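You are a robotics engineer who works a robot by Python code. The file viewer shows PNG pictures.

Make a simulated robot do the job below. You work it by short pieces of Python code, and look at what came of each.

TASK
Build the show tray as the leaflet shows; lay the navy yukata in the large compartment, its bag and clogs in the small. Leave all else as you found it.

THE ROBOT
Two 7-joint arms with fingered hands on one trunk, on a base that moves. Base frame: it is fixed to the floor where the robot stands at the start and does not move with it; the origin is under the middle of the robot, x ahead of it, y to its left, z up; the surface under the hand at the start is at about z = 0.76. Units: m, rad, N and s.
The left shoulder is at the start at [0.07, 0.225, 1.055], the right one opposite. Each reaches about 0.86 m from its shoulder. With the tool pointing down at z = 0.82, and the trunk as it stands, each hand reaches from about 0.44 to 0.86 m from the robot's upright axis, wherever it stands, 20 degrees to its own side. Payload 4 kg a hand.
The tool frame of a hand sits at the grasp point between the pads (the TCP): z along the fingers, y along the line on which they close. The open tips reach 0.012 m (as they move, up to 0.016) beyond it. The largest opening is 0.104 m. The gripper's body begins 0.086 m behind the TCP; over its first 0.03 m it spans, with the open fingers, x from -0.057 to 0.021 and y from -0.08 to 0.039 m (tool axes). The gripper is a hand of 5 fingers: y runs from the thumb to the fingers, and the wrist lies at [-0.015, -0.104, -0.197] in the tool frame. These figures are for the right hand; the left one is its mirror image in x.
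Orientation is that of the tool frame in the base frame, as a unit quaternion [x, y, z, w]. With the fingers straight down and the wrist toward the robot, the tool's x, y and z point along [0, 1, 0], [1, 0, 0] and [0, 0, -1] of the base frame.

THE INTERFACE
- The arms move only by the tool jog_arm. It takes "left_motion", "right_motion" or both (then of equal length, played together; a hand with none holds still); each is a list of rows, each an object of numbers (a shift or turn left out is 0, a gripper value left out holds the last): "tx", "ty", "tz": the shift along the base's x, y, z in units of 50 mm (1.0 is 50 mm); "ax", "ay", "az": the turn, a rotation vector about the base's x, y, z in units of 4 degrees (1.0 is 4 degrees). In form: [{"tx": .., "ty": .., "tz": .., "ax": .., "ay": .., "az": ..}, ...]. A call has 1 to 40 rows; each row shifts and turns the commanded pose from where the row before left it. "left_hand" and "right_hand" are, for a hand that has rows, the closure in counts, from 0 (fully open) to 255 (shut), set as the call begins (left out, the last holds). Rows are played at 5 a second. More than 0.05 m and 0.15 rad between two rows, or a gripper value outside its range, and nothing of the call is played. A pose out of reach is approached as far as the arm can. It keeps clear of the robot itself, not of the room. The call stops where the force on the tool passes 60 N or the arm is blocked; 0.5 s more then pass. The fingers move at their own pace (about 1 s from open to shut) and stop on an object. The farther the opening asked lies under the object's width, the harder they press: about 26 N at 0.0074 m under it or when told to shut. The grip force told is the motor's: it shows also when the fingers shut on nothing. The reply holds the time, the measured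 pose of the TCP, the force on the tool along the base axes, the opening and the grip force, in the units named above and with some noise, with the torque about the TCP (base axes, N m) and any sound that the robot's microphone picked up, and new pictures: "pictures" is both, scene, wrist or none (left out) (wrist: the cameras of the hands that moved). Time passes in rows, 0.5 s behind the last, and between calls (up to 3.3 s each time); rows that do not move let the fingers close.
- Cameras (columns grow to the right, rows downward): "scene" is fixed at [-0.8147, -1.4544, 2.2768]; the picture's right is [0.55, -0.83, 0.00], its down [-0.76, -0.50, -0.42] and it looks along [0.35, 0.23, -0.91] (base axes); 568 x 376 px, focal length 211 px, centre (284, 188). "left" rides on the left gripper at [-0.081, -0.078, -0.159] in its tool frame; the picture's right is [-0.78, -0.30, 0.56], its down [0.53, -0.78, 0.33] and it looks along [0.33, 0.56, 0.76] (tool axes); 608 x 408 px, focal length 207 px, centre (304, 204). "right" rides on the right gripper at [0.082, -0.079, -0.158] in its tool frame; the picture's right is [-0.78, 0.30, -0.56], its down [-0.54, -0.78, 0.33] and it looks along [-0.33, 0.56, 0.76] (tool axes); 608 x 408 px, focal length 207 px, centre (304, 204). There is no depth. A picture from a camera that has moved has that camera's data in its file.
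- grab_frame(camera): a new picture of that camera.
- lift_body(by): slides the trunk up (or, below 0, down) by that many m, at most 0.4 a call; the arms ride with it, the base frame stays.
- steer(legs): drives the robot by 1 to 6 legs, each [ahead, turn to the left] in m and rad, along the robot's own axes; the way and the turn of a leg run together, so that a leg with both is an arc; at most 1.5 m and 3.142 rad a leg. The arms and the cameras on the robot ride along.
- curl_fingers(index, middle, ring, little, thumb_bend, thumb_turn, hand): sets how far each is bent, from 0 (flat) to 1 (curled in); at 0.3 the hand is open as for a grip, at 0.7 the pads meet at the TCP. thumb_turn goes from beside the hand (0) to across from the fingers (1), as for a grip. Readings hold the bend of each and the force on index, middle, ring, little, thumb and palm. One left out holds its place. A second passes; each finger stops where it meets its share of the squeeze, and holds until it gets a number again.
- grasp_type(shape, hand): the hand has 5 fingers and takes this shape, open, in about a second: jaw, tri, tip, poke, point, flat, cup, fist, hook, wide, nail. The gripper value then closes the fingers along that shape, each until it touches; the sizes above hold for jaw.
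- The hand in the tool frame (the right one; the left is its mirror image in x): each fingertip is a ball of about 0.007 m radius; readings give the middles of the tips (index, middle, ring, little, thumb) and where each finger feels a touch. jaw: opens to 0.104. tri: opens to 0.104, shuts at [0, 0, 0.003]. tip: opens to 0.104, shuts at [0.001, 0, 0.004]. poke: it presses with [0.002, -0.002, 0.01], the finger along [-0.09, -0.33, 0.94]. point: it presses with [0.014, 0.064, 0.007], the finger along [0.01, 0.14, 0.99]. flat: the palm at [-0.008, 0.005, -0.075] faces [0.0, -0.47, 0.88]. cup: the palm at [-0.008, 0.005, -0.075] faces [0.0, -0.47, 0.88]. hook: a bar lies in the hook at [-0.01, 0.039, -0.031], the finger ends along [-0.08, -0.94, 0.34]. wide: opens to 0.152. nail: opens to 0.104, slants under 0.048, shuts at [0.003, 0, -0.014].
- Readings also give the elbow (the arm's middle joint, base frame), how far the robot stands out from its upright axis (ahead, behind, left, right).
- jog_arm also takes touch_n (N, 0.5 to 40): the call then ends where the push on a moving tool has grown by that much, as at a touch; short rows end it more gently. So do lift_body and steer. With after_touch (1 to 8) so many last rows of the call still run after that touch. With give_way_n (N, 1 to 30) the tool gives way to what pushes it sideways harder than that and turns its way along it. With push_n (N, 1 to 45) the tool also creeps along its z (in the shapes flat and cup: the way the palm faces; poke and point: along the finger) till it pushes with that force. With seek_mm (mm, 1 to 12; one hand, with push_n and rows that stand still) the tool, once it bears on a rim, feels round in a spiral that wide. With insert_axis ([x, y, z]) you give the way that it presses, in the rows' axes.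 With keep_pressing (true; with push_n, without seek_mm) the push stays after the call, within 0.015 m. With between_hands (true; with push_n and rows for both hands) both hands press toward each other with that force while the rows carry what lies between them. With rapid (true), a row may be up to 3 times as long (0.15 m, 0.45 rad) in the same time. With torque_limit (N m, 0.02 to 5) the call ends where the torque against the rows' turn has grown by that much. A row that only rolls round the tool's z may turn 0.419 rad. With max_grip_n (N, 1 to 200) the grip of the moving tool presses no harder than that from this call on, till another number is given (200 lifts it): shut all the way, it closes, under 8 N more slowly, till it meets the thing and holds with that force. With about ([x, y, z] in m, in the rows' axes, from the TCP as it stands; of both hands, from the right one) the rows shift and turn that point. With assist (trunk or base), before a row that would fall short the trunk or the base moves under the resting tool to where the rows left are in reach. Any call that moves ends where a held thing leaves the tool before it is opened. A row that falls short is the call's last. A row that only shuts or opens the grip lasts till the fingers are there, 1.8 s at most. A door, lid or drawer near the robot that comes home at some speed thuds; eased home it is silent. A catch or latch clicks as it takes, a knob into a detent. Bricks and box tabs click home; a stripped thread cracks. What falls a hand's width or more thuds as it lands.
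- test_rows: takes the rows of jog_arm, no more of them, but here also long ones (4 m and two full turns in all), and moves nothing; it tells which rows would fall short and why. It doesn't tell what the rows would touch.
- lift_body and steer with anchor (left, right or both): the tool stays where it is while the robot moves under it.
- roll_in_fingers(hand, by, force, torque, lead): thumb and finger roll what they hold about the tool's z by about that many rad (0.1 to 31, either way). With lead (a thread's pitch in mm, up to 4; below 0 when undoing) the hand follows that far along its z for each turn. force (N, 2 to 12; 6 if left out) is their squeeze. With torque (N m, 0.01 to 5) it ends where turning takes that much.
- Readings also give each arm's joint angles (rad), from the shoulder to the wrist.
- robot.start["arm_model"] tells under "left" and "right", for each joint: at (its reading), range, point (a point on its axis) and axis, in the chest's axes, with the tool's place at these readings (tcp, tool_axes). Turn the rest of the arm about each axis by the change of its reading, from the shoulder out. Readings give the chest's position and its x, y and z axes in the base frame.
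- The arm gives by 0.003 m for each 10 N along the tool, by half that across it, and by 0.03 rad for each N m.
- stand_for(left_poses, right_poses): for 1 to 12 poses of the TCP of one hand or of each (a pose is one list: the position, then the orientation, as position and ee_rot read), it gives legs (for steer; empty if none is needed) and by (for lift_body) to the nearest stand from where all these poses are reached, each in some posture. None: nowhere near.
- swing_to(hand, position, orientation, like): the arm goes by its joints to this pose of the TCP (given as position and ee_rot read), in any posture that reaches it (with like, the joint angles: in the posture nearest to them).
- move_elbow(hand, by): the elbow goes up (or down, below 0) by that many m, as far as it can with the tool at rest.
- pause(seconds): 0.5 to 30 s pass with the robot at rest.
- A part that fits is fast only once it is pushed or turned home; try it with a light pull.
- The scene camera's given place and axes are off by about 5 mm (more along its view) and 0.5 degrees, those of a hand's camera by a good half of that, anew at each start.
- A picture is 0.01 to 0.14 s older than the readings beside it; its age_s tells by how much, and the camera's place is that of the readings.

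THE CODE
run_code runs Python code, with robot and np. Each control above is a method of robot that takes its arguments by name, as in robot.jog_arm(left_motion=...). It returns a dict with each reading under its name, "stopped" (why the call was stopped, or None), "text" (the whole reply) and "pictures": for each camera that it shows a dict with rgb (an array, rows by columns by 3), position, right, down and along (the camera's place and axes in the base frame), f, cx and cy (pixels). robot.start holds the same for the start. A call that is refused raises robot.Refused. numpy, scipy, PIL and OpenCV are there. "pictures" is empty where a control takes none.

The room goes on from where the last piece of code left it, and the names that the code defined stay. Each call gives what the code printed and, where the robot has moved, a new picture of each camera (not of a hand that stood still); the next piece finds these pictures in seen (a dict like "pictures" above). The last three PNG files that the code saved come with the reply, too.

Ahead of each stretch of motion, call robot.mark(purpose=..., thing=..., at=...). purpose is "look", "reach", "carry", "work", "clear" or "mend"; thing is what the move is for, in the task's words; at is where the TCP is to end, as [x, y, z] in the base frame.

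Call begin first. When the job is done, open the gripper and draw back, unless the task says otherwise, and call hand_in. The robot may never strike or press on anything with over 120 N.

Request:
begin()

```text
The code runs in /workdir/runs/start0.
time: 0.0
left_position: [0.5508, 0.0459, 0.9418]
left_ee_rot: [0.707, 0.707, 0.0, 0.001]
left_wrist_force: [-0.5, 0.3, 0.0]
left_moment: [-0.03, -0.01, 0.02]
left_finger_gap: 0.1036
left_gripper_force: 0.0
left_shape: jaw
left_bend: [0.3, 0.3, 0.3, 0.3, 0.3, 0.97]
left_finger forces: [0.1, 0.0, 0.0, 0.0, 0.1, 0.1]
left_fingertips: [[-0.0062, 0.0585, 0.0031], [0.0109, 0.0593, 0.0039], [0.0279, 0.0605, 0.0006], [0.0429, 0.0565, -0.0196], [0.0, -0.0588, 0.0027]]
left_joint angles: [1.161, 0.234, -0.798, 1.848, 0.576, -2.011, 0.942]
left_elbow: [0.3728, 0.2842, 0.9414]
right_position: [0.4035, -0.3866, 0.897]
right_ee_rot: [0.707, 0.707, 0.0, 0.0]
right_wrist_force: [0.0, -0.5, 0.4]
right_moment: [0.0, 0.02, -0.02]
right_finger_gap: 0.1035
right_gripper_force: 0.0
right_shape: jaw
right_bend: [0.3, 0.3, 0.3, 0.3, 0.3, 0.97]
right_finger forces: [0.1, 0.0, 0.0, 0.0, 0.0, 0.1]
right_fingertips: [[0.0057, 0.0582, 0.0031], [-0.0111, 0.0587, 0.0042], [-0.028, 0.0588, 0.0001], [-0.0425, 0.0565, -0.0183], [0.0004, -0.059, 0.0011]]
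right_joint angles: [0.173, 2.286, -0.457, 2.327, 1.424, -0.419, 0.859]
right_elbow: [0.0504, -0.48, 1.266]
trunk travel left (down, up): [-0.55, 0.39]
robot x, y, heading: [-0.0009, 0.0002, 0.003]
stands out: [0.626, 0.27, 0.358, 0.557]
chest position: [0.0003, -0.001, 1.055]
chest axes: [[1.0, 0.0, -0.0001], [0.0, 1.0, 0.0001], [0.0001, -0.0001, 1.0]]
at 0 s; pictures: scene, right, left
```

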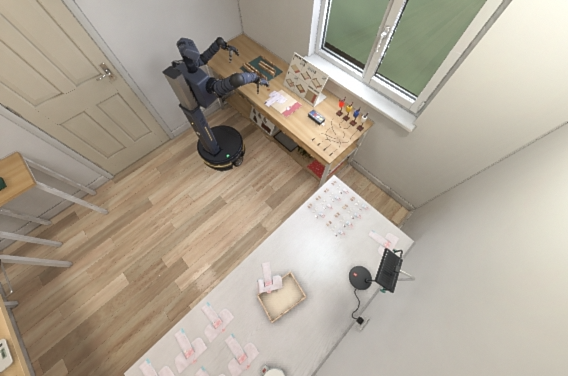

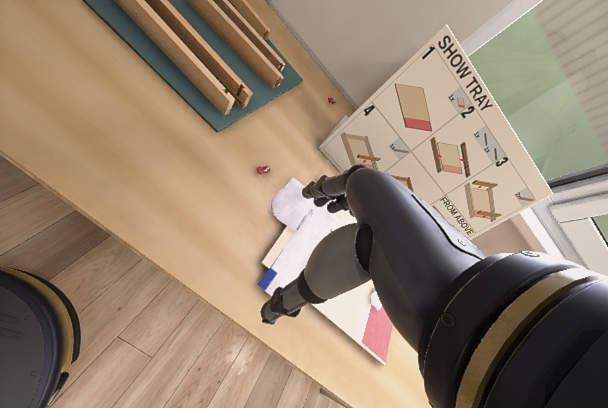

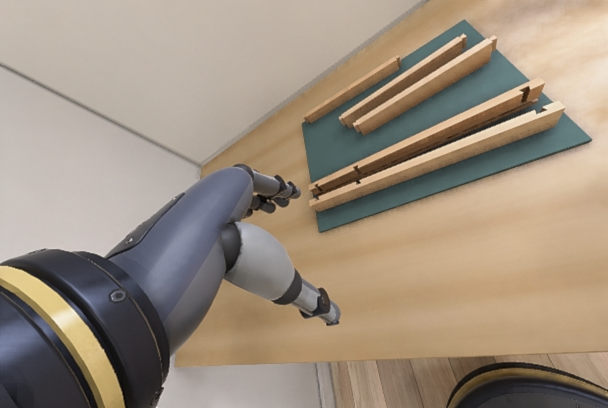

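```python
from PIL import Image
import cv2, os
print(robot.start.keys())
for k,v in robot.start['pictures'].items():
    print(k, {a:(b if a!='rgb' else b.shape) for a,b in v.items()})
def up(img, box, s, name):
    x0,y0,x1,y1=box
    im=Image.fromarray(img[y0:y1,x0:x1]).resize(((x1-x0)*s,(y1-y0)*s),Image.LANCZOS)
    im.save(name)
P=robot.start['pictures']
up(P['scene']['rgb'],(190,20,400,200),6,'a.png')
up(P['right']['rgb'],(310,10,570,260),5,'b.png')
up(P['left']['rgb'],(280,0,608,250),4,'c.png')
print(robot.start['arm_model'])
```

```text
dict_keys(['stopped', 'text', 'time', 'left_position', 'left_ee_rot', 'left_wrist_force', 'left_moment', 'left_finger_gap', 'left_gripper_force', 'left_shape', 'left_bend', 'left_finger forces', 'left_fingertips', 'left_joint angles', 'left_elbow', 'right_position', 'right_ee_rot', 'right_wrist_force', 'right_moment', 'right_finger_gap', 'right_gripper_force', 'right_shape', 'right_bend', 'right_finger forces', 'right_fingertips', 'right_joint angles', 'right_elbow', 'trunk travel left (down, up)', 'robot x, y, heading', 'stands out', 'chest position', 'chest axes', 'pictures', 'arm_model'])
scene {'position': array([-0.8147, -1.4544,  2.2768]), 'right': array([ 0.5516, -0.8341,  0.    ]), 'down': array([-0.7583, -0.5014, -0.4167]), 'along': array([ 0.3476,  0.2298, -0.9091]), 'f': 211.4, 'cx': 284.0, 'cy': 188.0, 'age_s': 0.031, 'rgb': (376, 568, 3)}
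right {'position': array([ 0.3262, -0.3028,  1.0553]), 'right': array([ 0.2955, -0.7763,  0.5566]), 'down': array([-0.7772, -0.5343, -0.3324]), 'along': array([ 0.5555, -0.3344, -0.7613]), 'f': 207.3, 'cx': 304.0, 'cy': 204.0, 'age_s': 0.045, 'rgb': (408, 608, 3)}
left {'position': array([ 0.4709, -0.035 ,  1.1   ]), 'right': array([-0.2966, -0.7763, -0.5562]), 'down': array([-0.7772,  0.5347, -0.3318]), 'along': array([ 0.5549,  0.3339, -0.7619]), 'f': 207.3, 'cx': 304.0, 'cy': 204.0, 'age_s': 0.046, 'rgb': (408, 608, 3)}
{'left': {'at': [1.16117, 0.23335, -0.79692, 1.84865, 0.57596, -2.0101, 0.94283], 'range': [[-1.15192, 2.96706], [-0.40143, 2.56563], [-2.56563, 2.56563], [0.03491, 2.51327], [-2.86234, 2.86234], [-2.00713, 2.00713], [-3.00197, 3.00197]], 'point': [[0.0698, 0.1551, 0.0001], [0.0698, 0.2251, 0.0], [0.1582, 0.248, -0.0383], [0.373, 0.2875, -0.1163], [0.4092, 0.2155, -0.0551], [0.4448, 0.0611, 0.0839], [0.4779, 0.0611, 0.04]], 'axis': [[0.0, -1.0, 0.0001], [0.3981, 0.0001, 0.9174], [-0.8925, -0.2312, 0.3873], [-0.1364, -0.68, -0.7204], [-0.1687, 0.7325, -0.6595], [-0.6461, -0.5875, -0.4872], [-0.602, -0.0002, 0.7985]], 'slides': [False, False, False, False, False, False, False], 'tcp': [0.5493, 0.0461, -0.1133], 'tool_axes': [[-0.0001, 1.0, 0.0001], [1.0, 0.0001, 0.0002], [0.0002, 0.0001, -1.0]]}, 'right': {'at': [0.17209, 2.28603, -0.45658, 2.32705, 1.42401, -0.41818, 0.858], 'range': [[-1.15192, 2.96706], [-0.40143, 2.56563], [-2.56563, 2.56563], [0.03491, 2.51327], [-2.86234, 2.86234], [-2.00713, 2.00713], [-3.00197, 3.00197]], 'point': [[0.0698, -0.1549, 0.0001], [0.0698, -0.2249, 0.0001], [0.0587, -0.2996, 0.0641], [0.0516, -0.4798, 0.2099], [0.1384, -0.4642, 0.1603], [0.299, -0.3993, 0.0402], [0.3321, -0.3993, -0.0037]], 'axis': [[0.0, -1.0, 0.0001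], [-0.9852, 0.0, -0.1714], [-0.1124, -0.7549, 0.6461], [0.3181, 0.5887, 0.7431], [0.7619, 0.3077, -0.57], [0.6047, -0.6534, 0.4555], [0.6019, 0.0003, -0.7986]], 'slides': [False, False, False, False, False, False, False], 'tcp': [0.4035, -0.3843, -0.1571], 'tool_axes': [[-0.0007, 1.0, -0.0002], [1.0, 0.0007, 0.0001], [0.0001, -0.0002, -1.0]]}}
at 0 s; pictures: a.png, b.png, c.png
```

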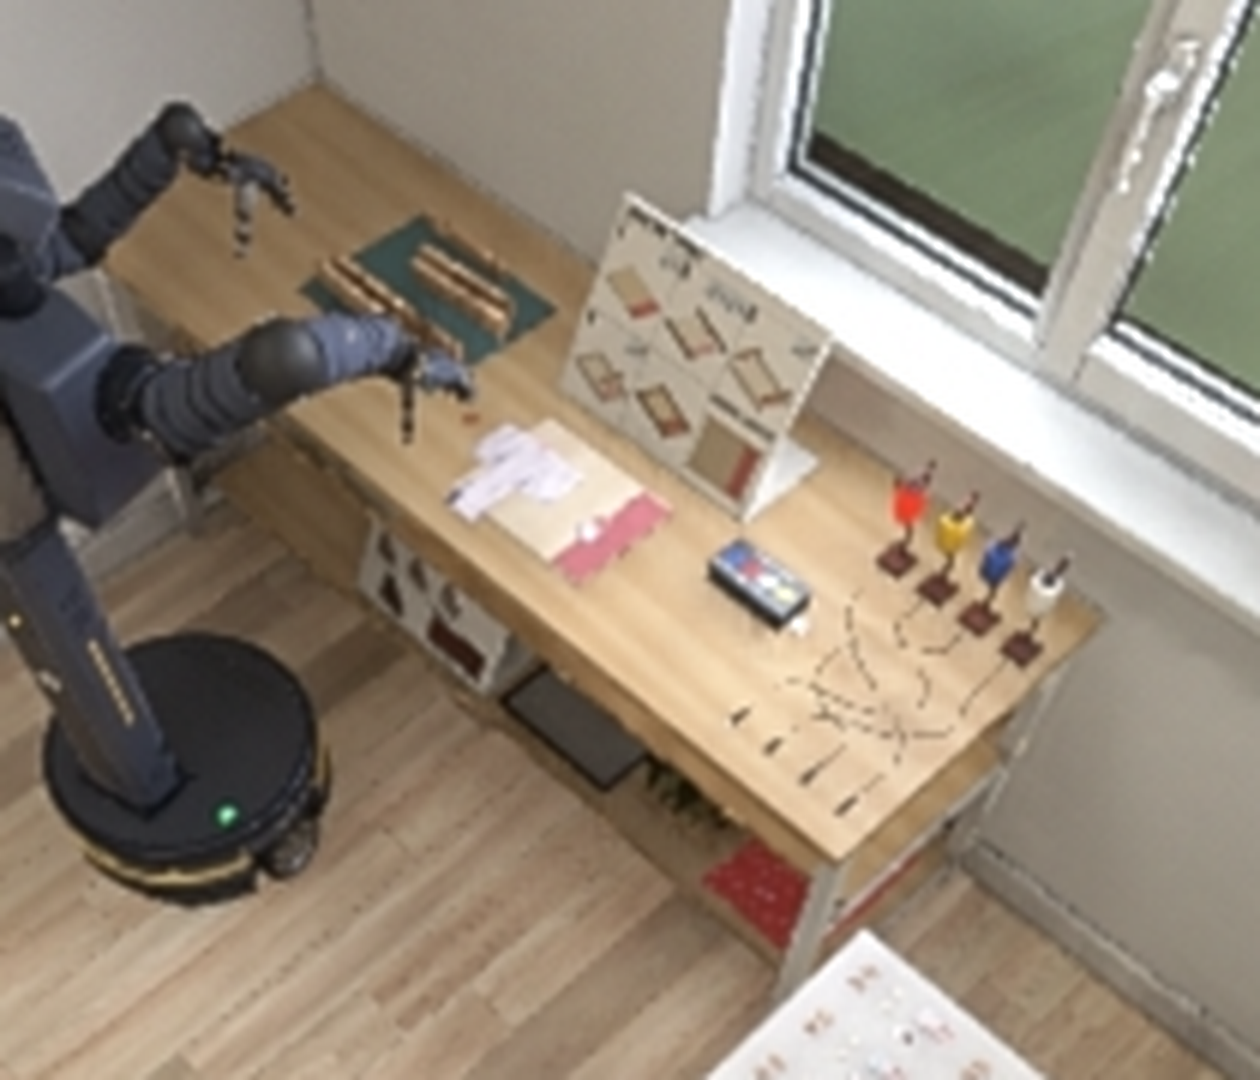

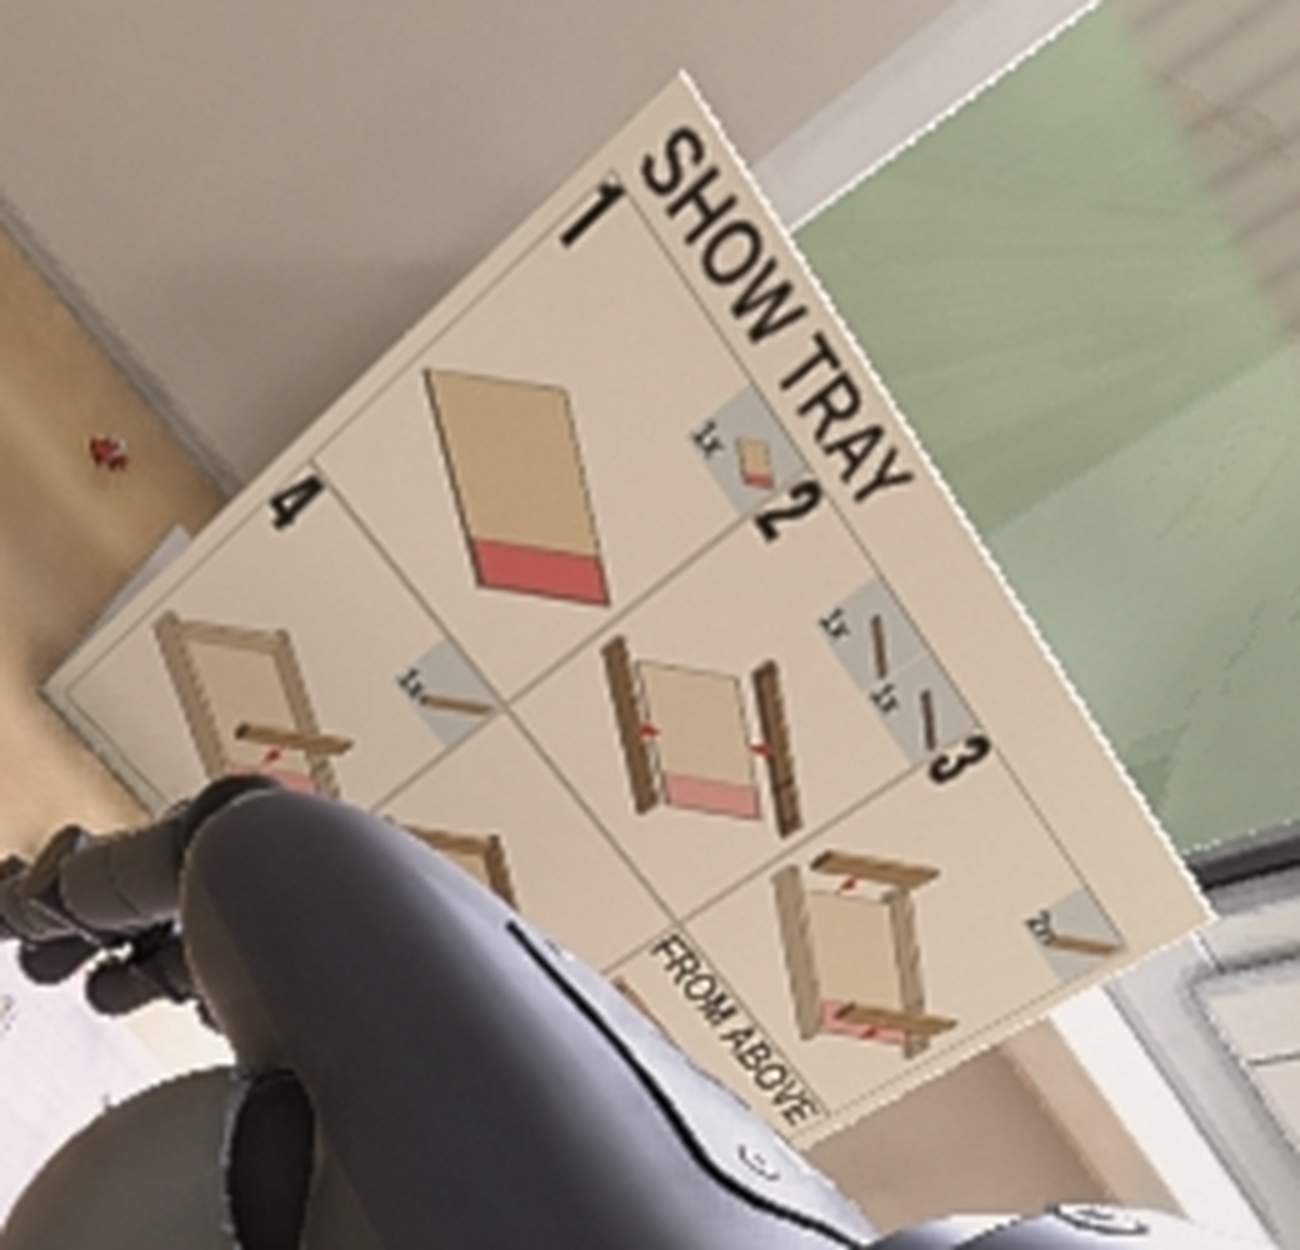

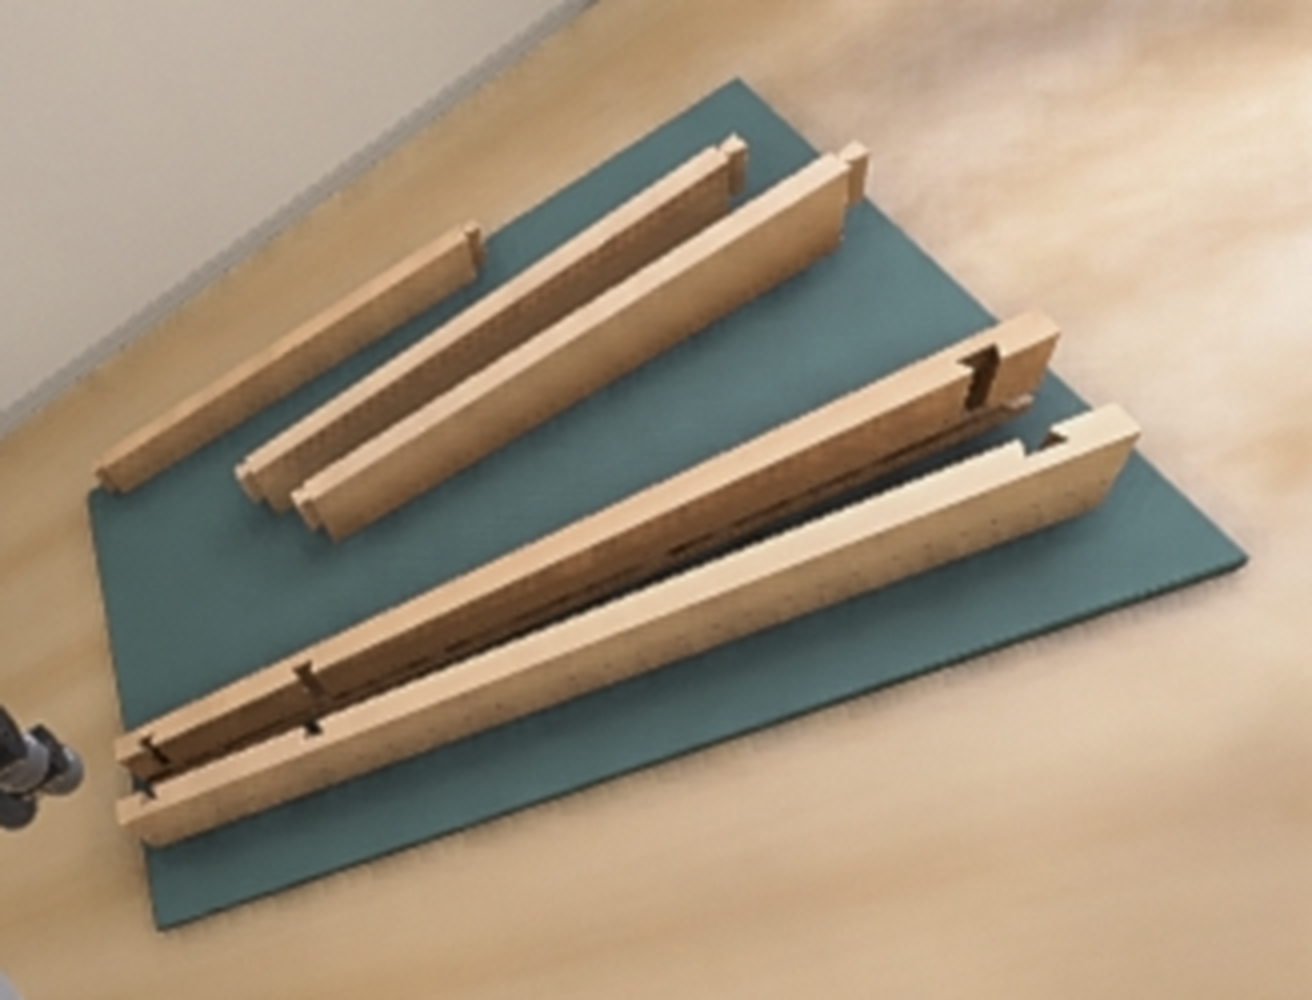

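```python
up(P['scene']['rgb'],(280,160,440,320),8,'a.png')
up(P['scene']['rgb'],(110,240,330,376),6,'b.png')
up(P['right']['rgb'],(230,140,430,380),5,'c.png')
```

```text
at 0 s; pictures: a.png, b.png, c.png
```

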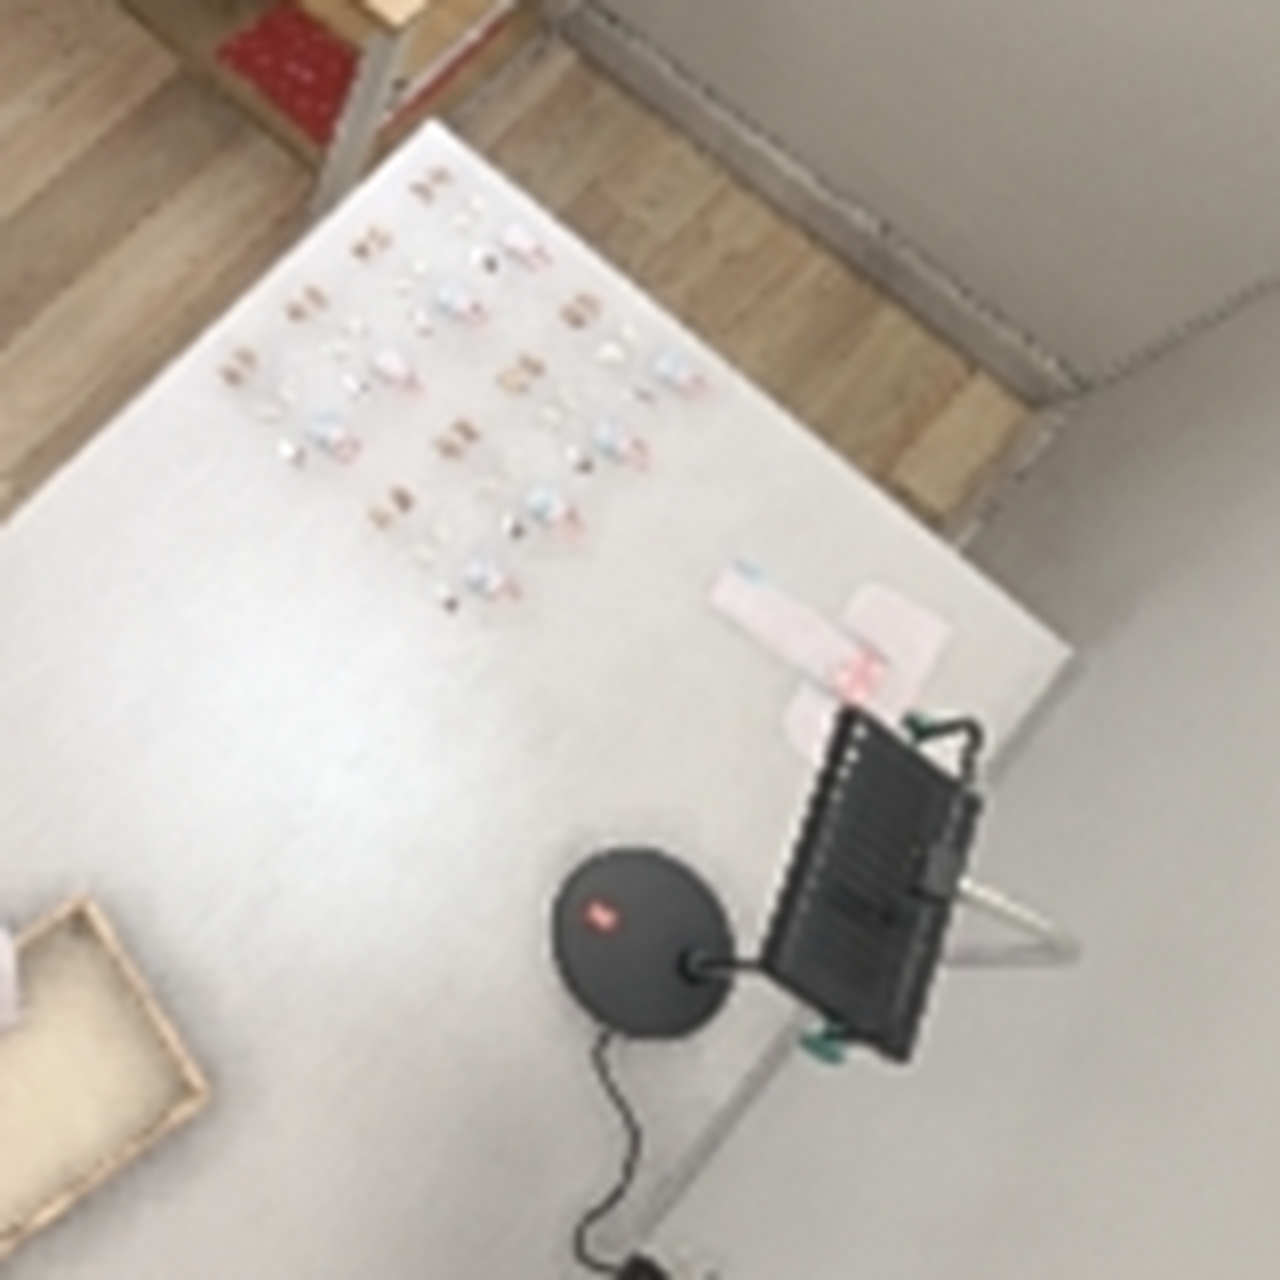

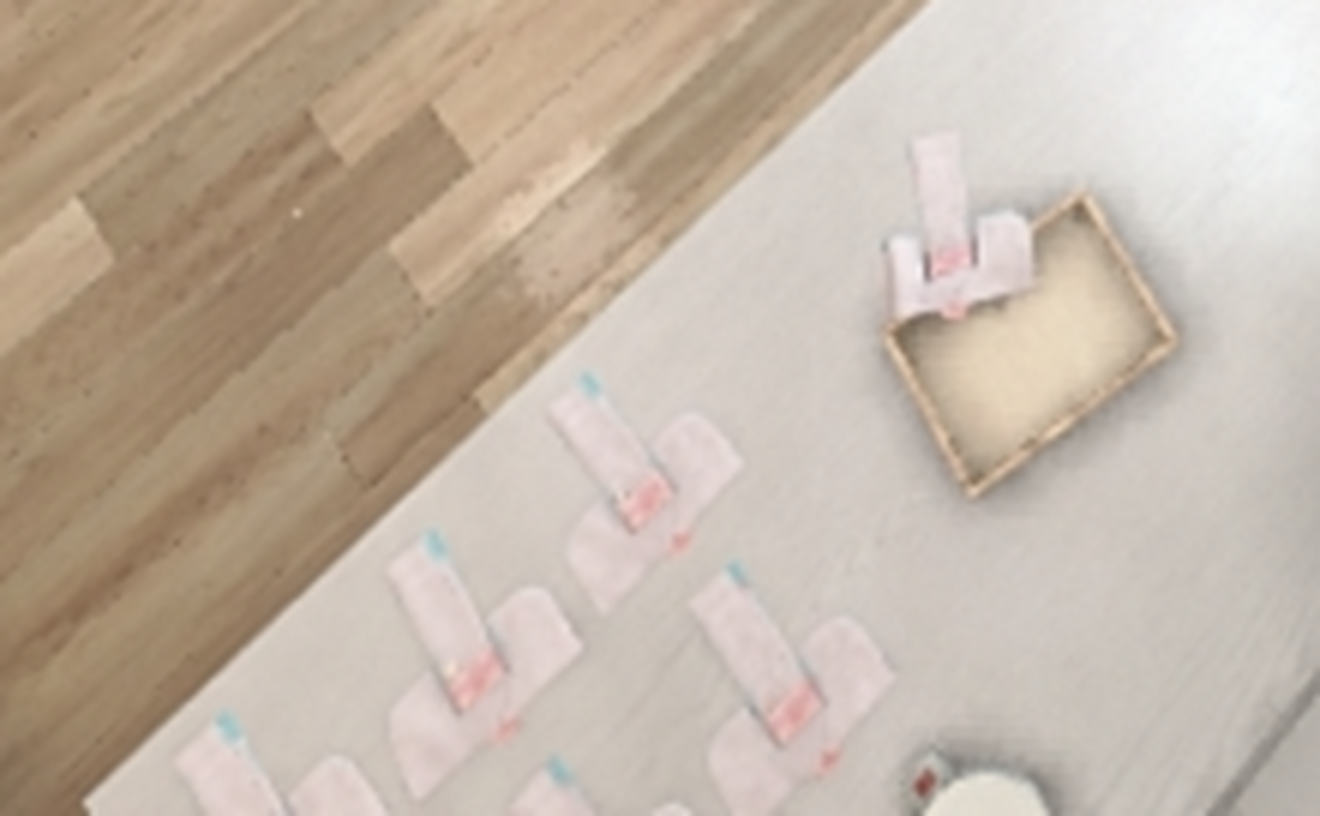

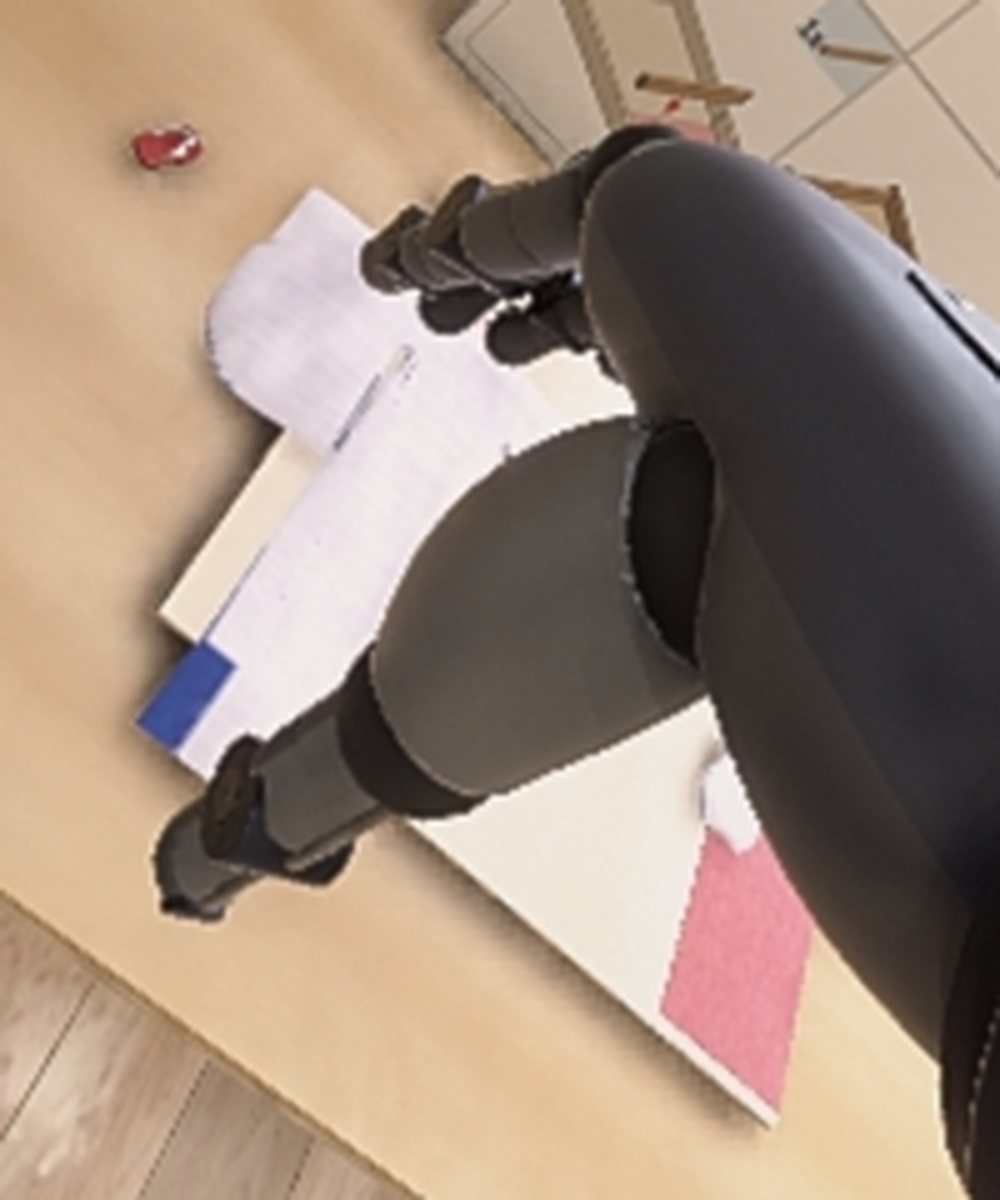

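```python
from scipy.spatial.transform import Rotation as Rot
def proj(c,p):
    p=np.asarray(p,float); d=p-c['position']
    z=d@c['along']
    return np.stack([c['cx']+c['f']*(d@c['right'])/z, c['cy']+c['f']*(d@c['down'])/z],-1)
def ray(c,u,v):
    d=c['along']+c['right']*(u-c['cx'])/c['f']+c['down']*(v-c['cy'])/c['f']
    return d/np.linalg.norm(d)
def onz(c,u,v,z):
    d=ray(c,u,v); t=(z-c['position'][2])/d[2]
    return c['position']+t*d
def tri(obs):
    A=np.zeros((3,3));b=np.zeros(3)
    for c,u,v in obs:
        d=ray(c,u,v);M=np.eye(3)-np.outer(d,d);A+=M;b+=M@c['position']
    p=np.linalg.solve(A,b)
    return p,[np.round(proj(c,p)-[u,v],1) for c,u,v in obs]
def ortho(c,xr,yr,z,res,name=None,grid=0.05):
    # up = +x, left = +y
    xs=np.arange(xr[1],xr[0],-res); ys=np.arange(yr[1],yr[0],-res)
    X,Y=np.meshgrid(xs,ys,indexing='ij')
    pts=np.stack([X,Y,np.full_like(X,z)],-1)
    uv=proj(c,pts).astype(np.float32)-0.5
    behind=((pts-c['position'])@c['along'])<=0.01
    uv[behind]=-100
    im=cv2.remap(np.ascontiguousarray(c['rgb']),uv[...,0],uv[...,1],cv2.INTER_CUBIC)
    if grid:
        ov=im.copy()
        for x in np.arange(np.ceil(xr[0]/grid)*grid,xr[1],grid):
            r=int(round((xr[1]-x)/res)); cv2.line(ov,(0,r),(im.shape[1],r),(0,255,255),1)
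        for y in np.arange(np.ceil(yr[0]/grid)*grid,yr[1],grid):
            r=int(round((yr[1]-y)/res)); cv2.line(ov,(r,0),(r,im.shape[0]),(0,255,255),1)
        im=cv2.addWeighted(im,0.7,ov,0.3,0)
        for x in np.arange(np.ceil(xr[0]/grid)*grid,xr[1],grid):
            r=int(round((xr[1]-x)/res)); cv2.putText(im,'%.2f'%x,(2,r-2),0,0.45,(255,0,0),1)
        for y in np.arange(np.ceil(yr[0]/grid)*grid,yr[1],grid):
            r=int(round((yr[1]-y)/res)); cv2.putText(im,'%.2f'%y,(r+2,12),0,0.45,(255,0,0),1)
    if name: Image.fromarray(im).save(name)
    return im
def avg(cam,n=6):
    fr=[robot.grab_frame(camera=cam) for i in range(n)]
    cs=[f['pictures'][cam] if 'pictures' in f else f for f in fr]
    c=dict(cs[-1]); c['rgb']=np.mean([x['rgb'].astype(float) for x in cs],0).round().astype(np.uint8)
    for k in ['position','right','down','along']:
        c[k]=np.mean([x[k] for x in cs],0)
    return c
r=robot.grab_frame(camera='scene'); print(r.keys()); print(r['text'])
S0=avg('scene');R0=avg('right');L0=avg('left')
for c in (S0,R0,L0): print(c['position'],c['along'])
ortho(S0,(0.2,1.0),(-1.2,0.4),0.76,0.0012,'a.png',0.1)
ortho(R0,(0.25,0.95),(-0.8,0.1),0.76,0.0007,'b.png')
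ortho(L0,(0.25,0.95),(-0.5,0.4),0.76,0.0007,'c.png')
```

```text
dict_keys(['stopped', 'text', 'taken', 'pictures'])
taken
[-0.8147 -1.4544  2.2768] [ 0.3476  0.2298 -0.9091]
[ 0.3262 -0.3028  1.0553] [ 0.5555 -0.3344 -0.7613]
[ 0.4709 -0.035   1.1   ] [ 0.5549  0.3339 -0.7619]
at 0 s; pictures: a.png, b.png, c.png
```

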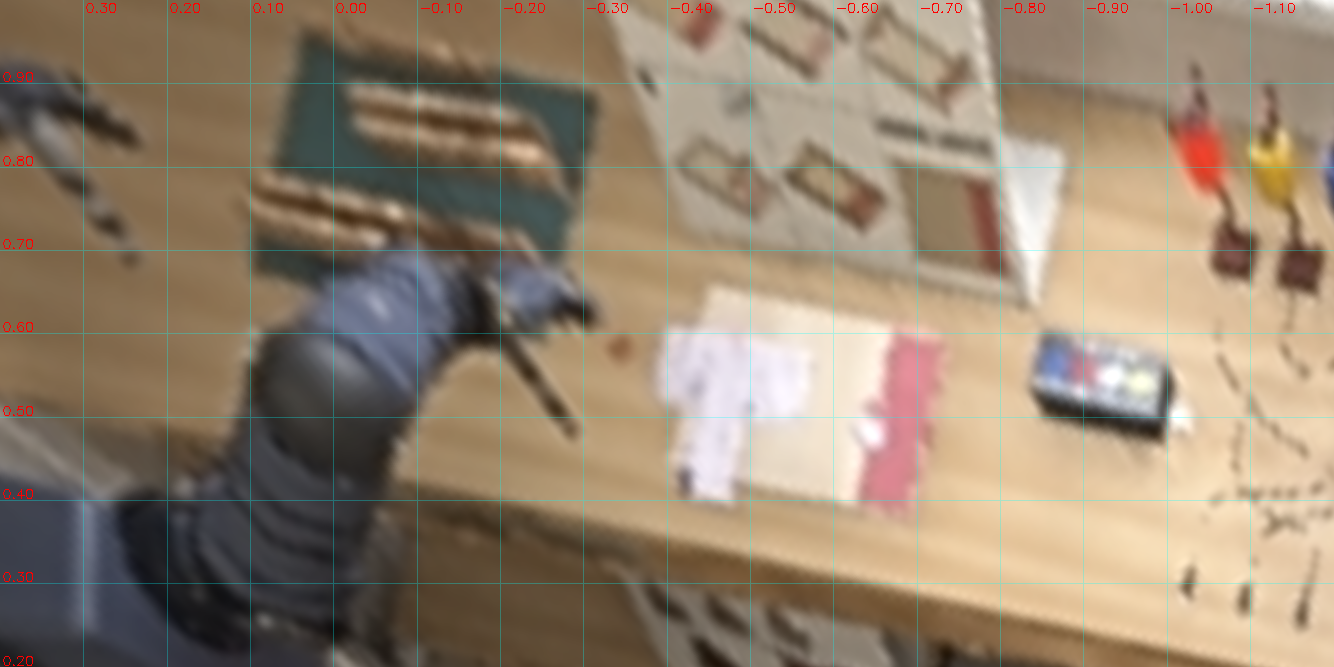

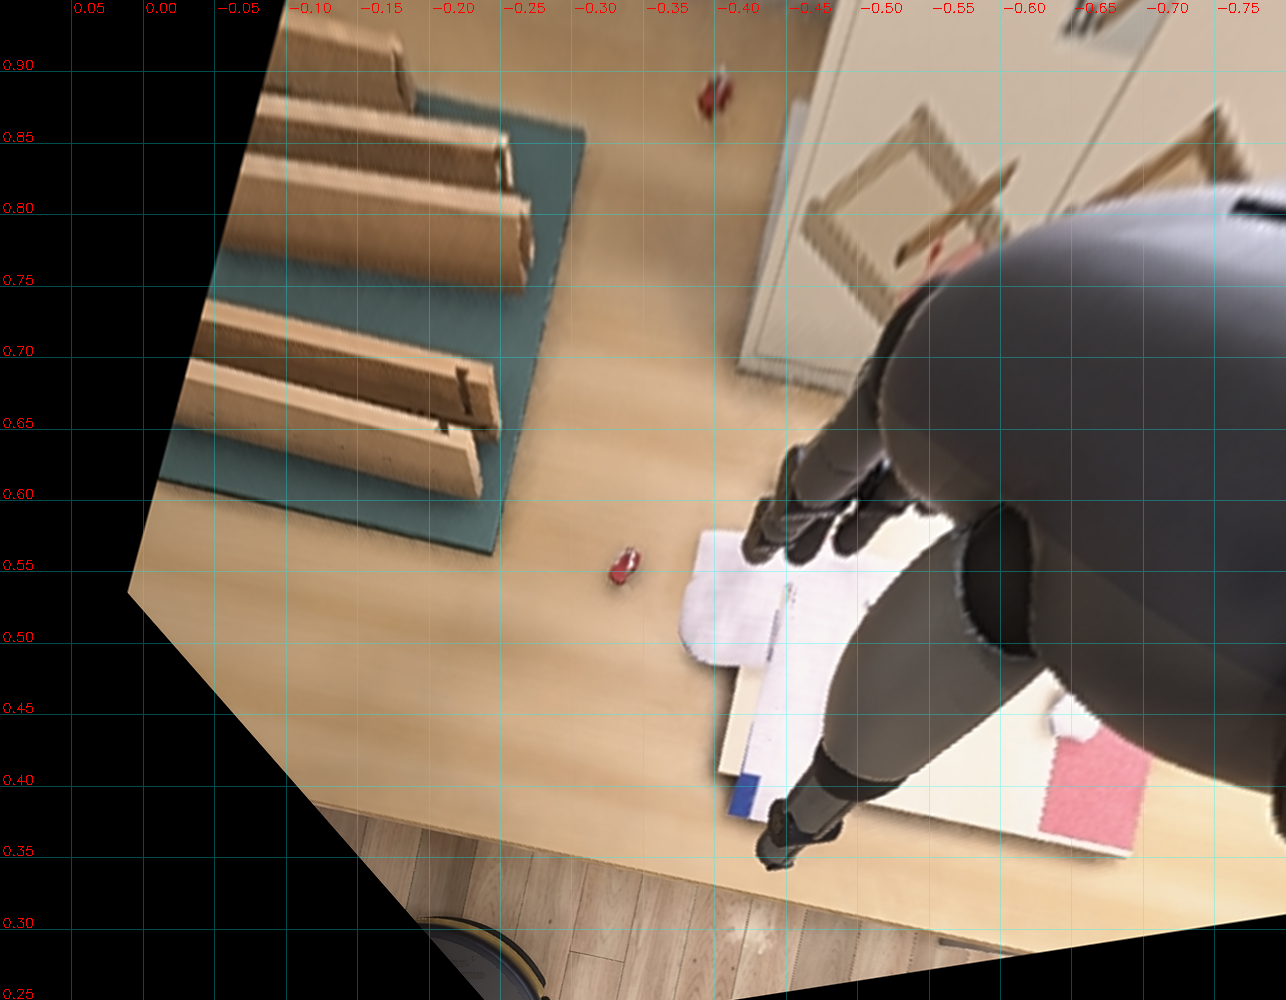

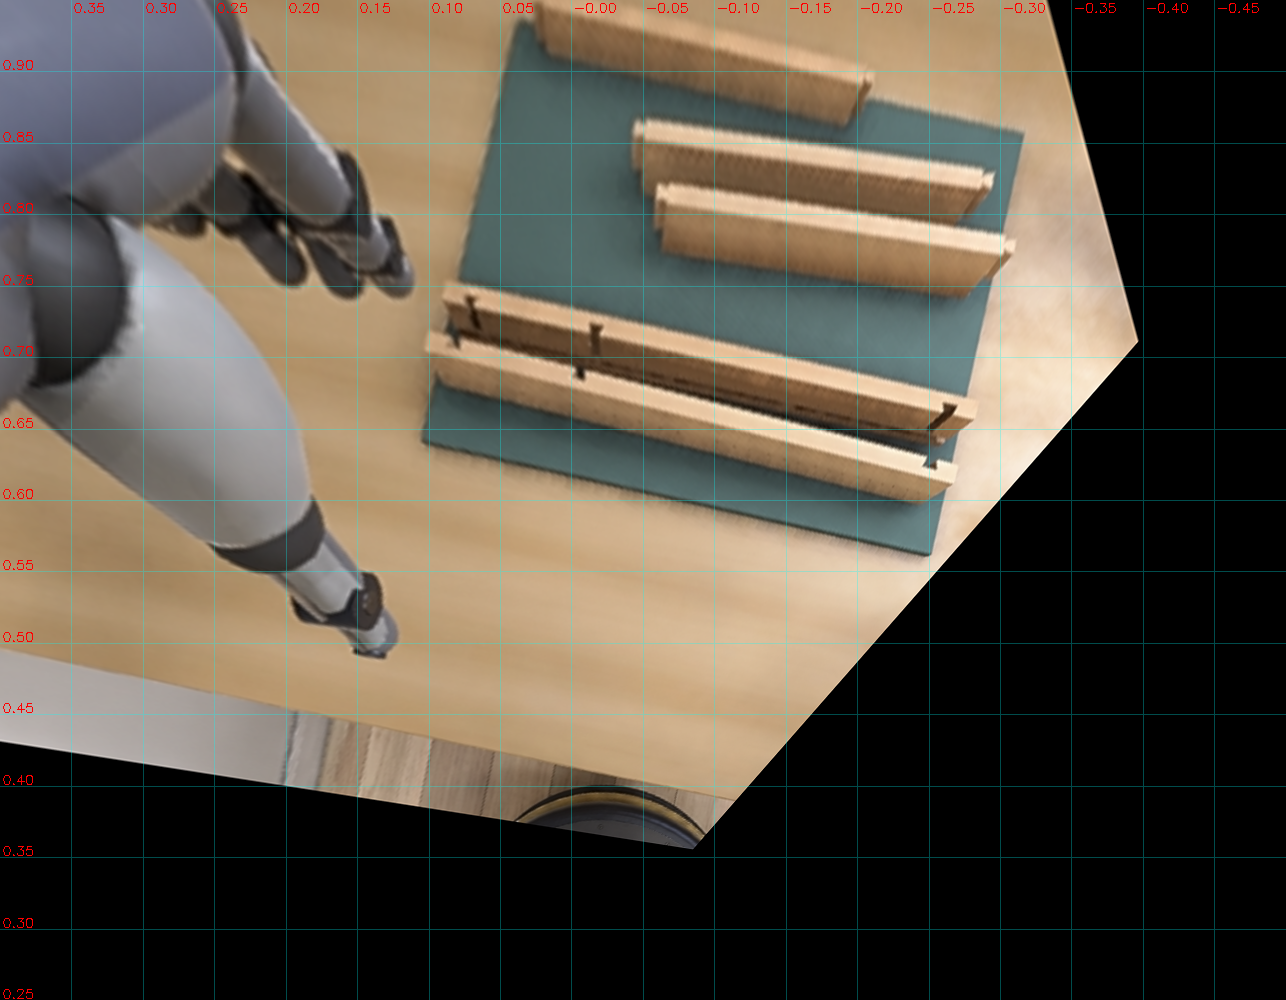

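```python
def rect(img,pts,w,h,name):
    H=cv2.getPerspectiveTransform(np.float32(pts)-0.5,np.float32([[0,0],[w,0],[w,h],[0,h]]))
    im=cv2.warpPerspective(img,H,(w,h),flags=cv2.INTER_CUBIC); Image.fromarray(im).save(name); return H
# leaflet corners in right cam: TL, TR, BR (hidden, estimated), BL
TL=(310+683/5,10+70/5);TR=(310+1217/5,10+917/5);BL=(310+40/5,10+688/5)
sTL=(190+628/6,20+192/6);sTR=(190+835/6,20+340/6);sBR=(190+745/6,20+520/6);sBL=(190+558/6,20+388/6)
pTL,e=tri([(R0,*TL),(S0,*sTL)]);print(pTL,e)
pTR,e=tri([(R0,*TR),(S0,*sTR)]);print(pTR,e)
pBL,e=tri([(R0,*BL),(S0,*sBL)]);print(pBL,e)
pBR=pBL+pTR-pTL; print(pBR)
rect(R0['rgb'],[TL,TR,proj(R0,pBR),BL],1400,1000,'a.png')
rect(S0['rgb'],[sTL,sTR,sBR,sBL],900,640,'b.png')
up(S0['rgb'],(0,0,568,376),3,'c.png')
```

```text
[ 0.87406216 -0.45667052  1.02181548] [array([ 0.2, -0.8]), array([0.1, 0.1])]
[ 0.7650403  -0.87750923  1.01927521] [array([-0.8,  0.7]), array([ 0. , -0.2])]
[ 0.7244359  -0.42184072  0.74670003] [array([ 2. , -3.5]), array([-0.2,  1. ])]
[ 0.61541405 -0.84267942  0.74415976]
at 0 s; pictures: a.png, b.png, c.png
```

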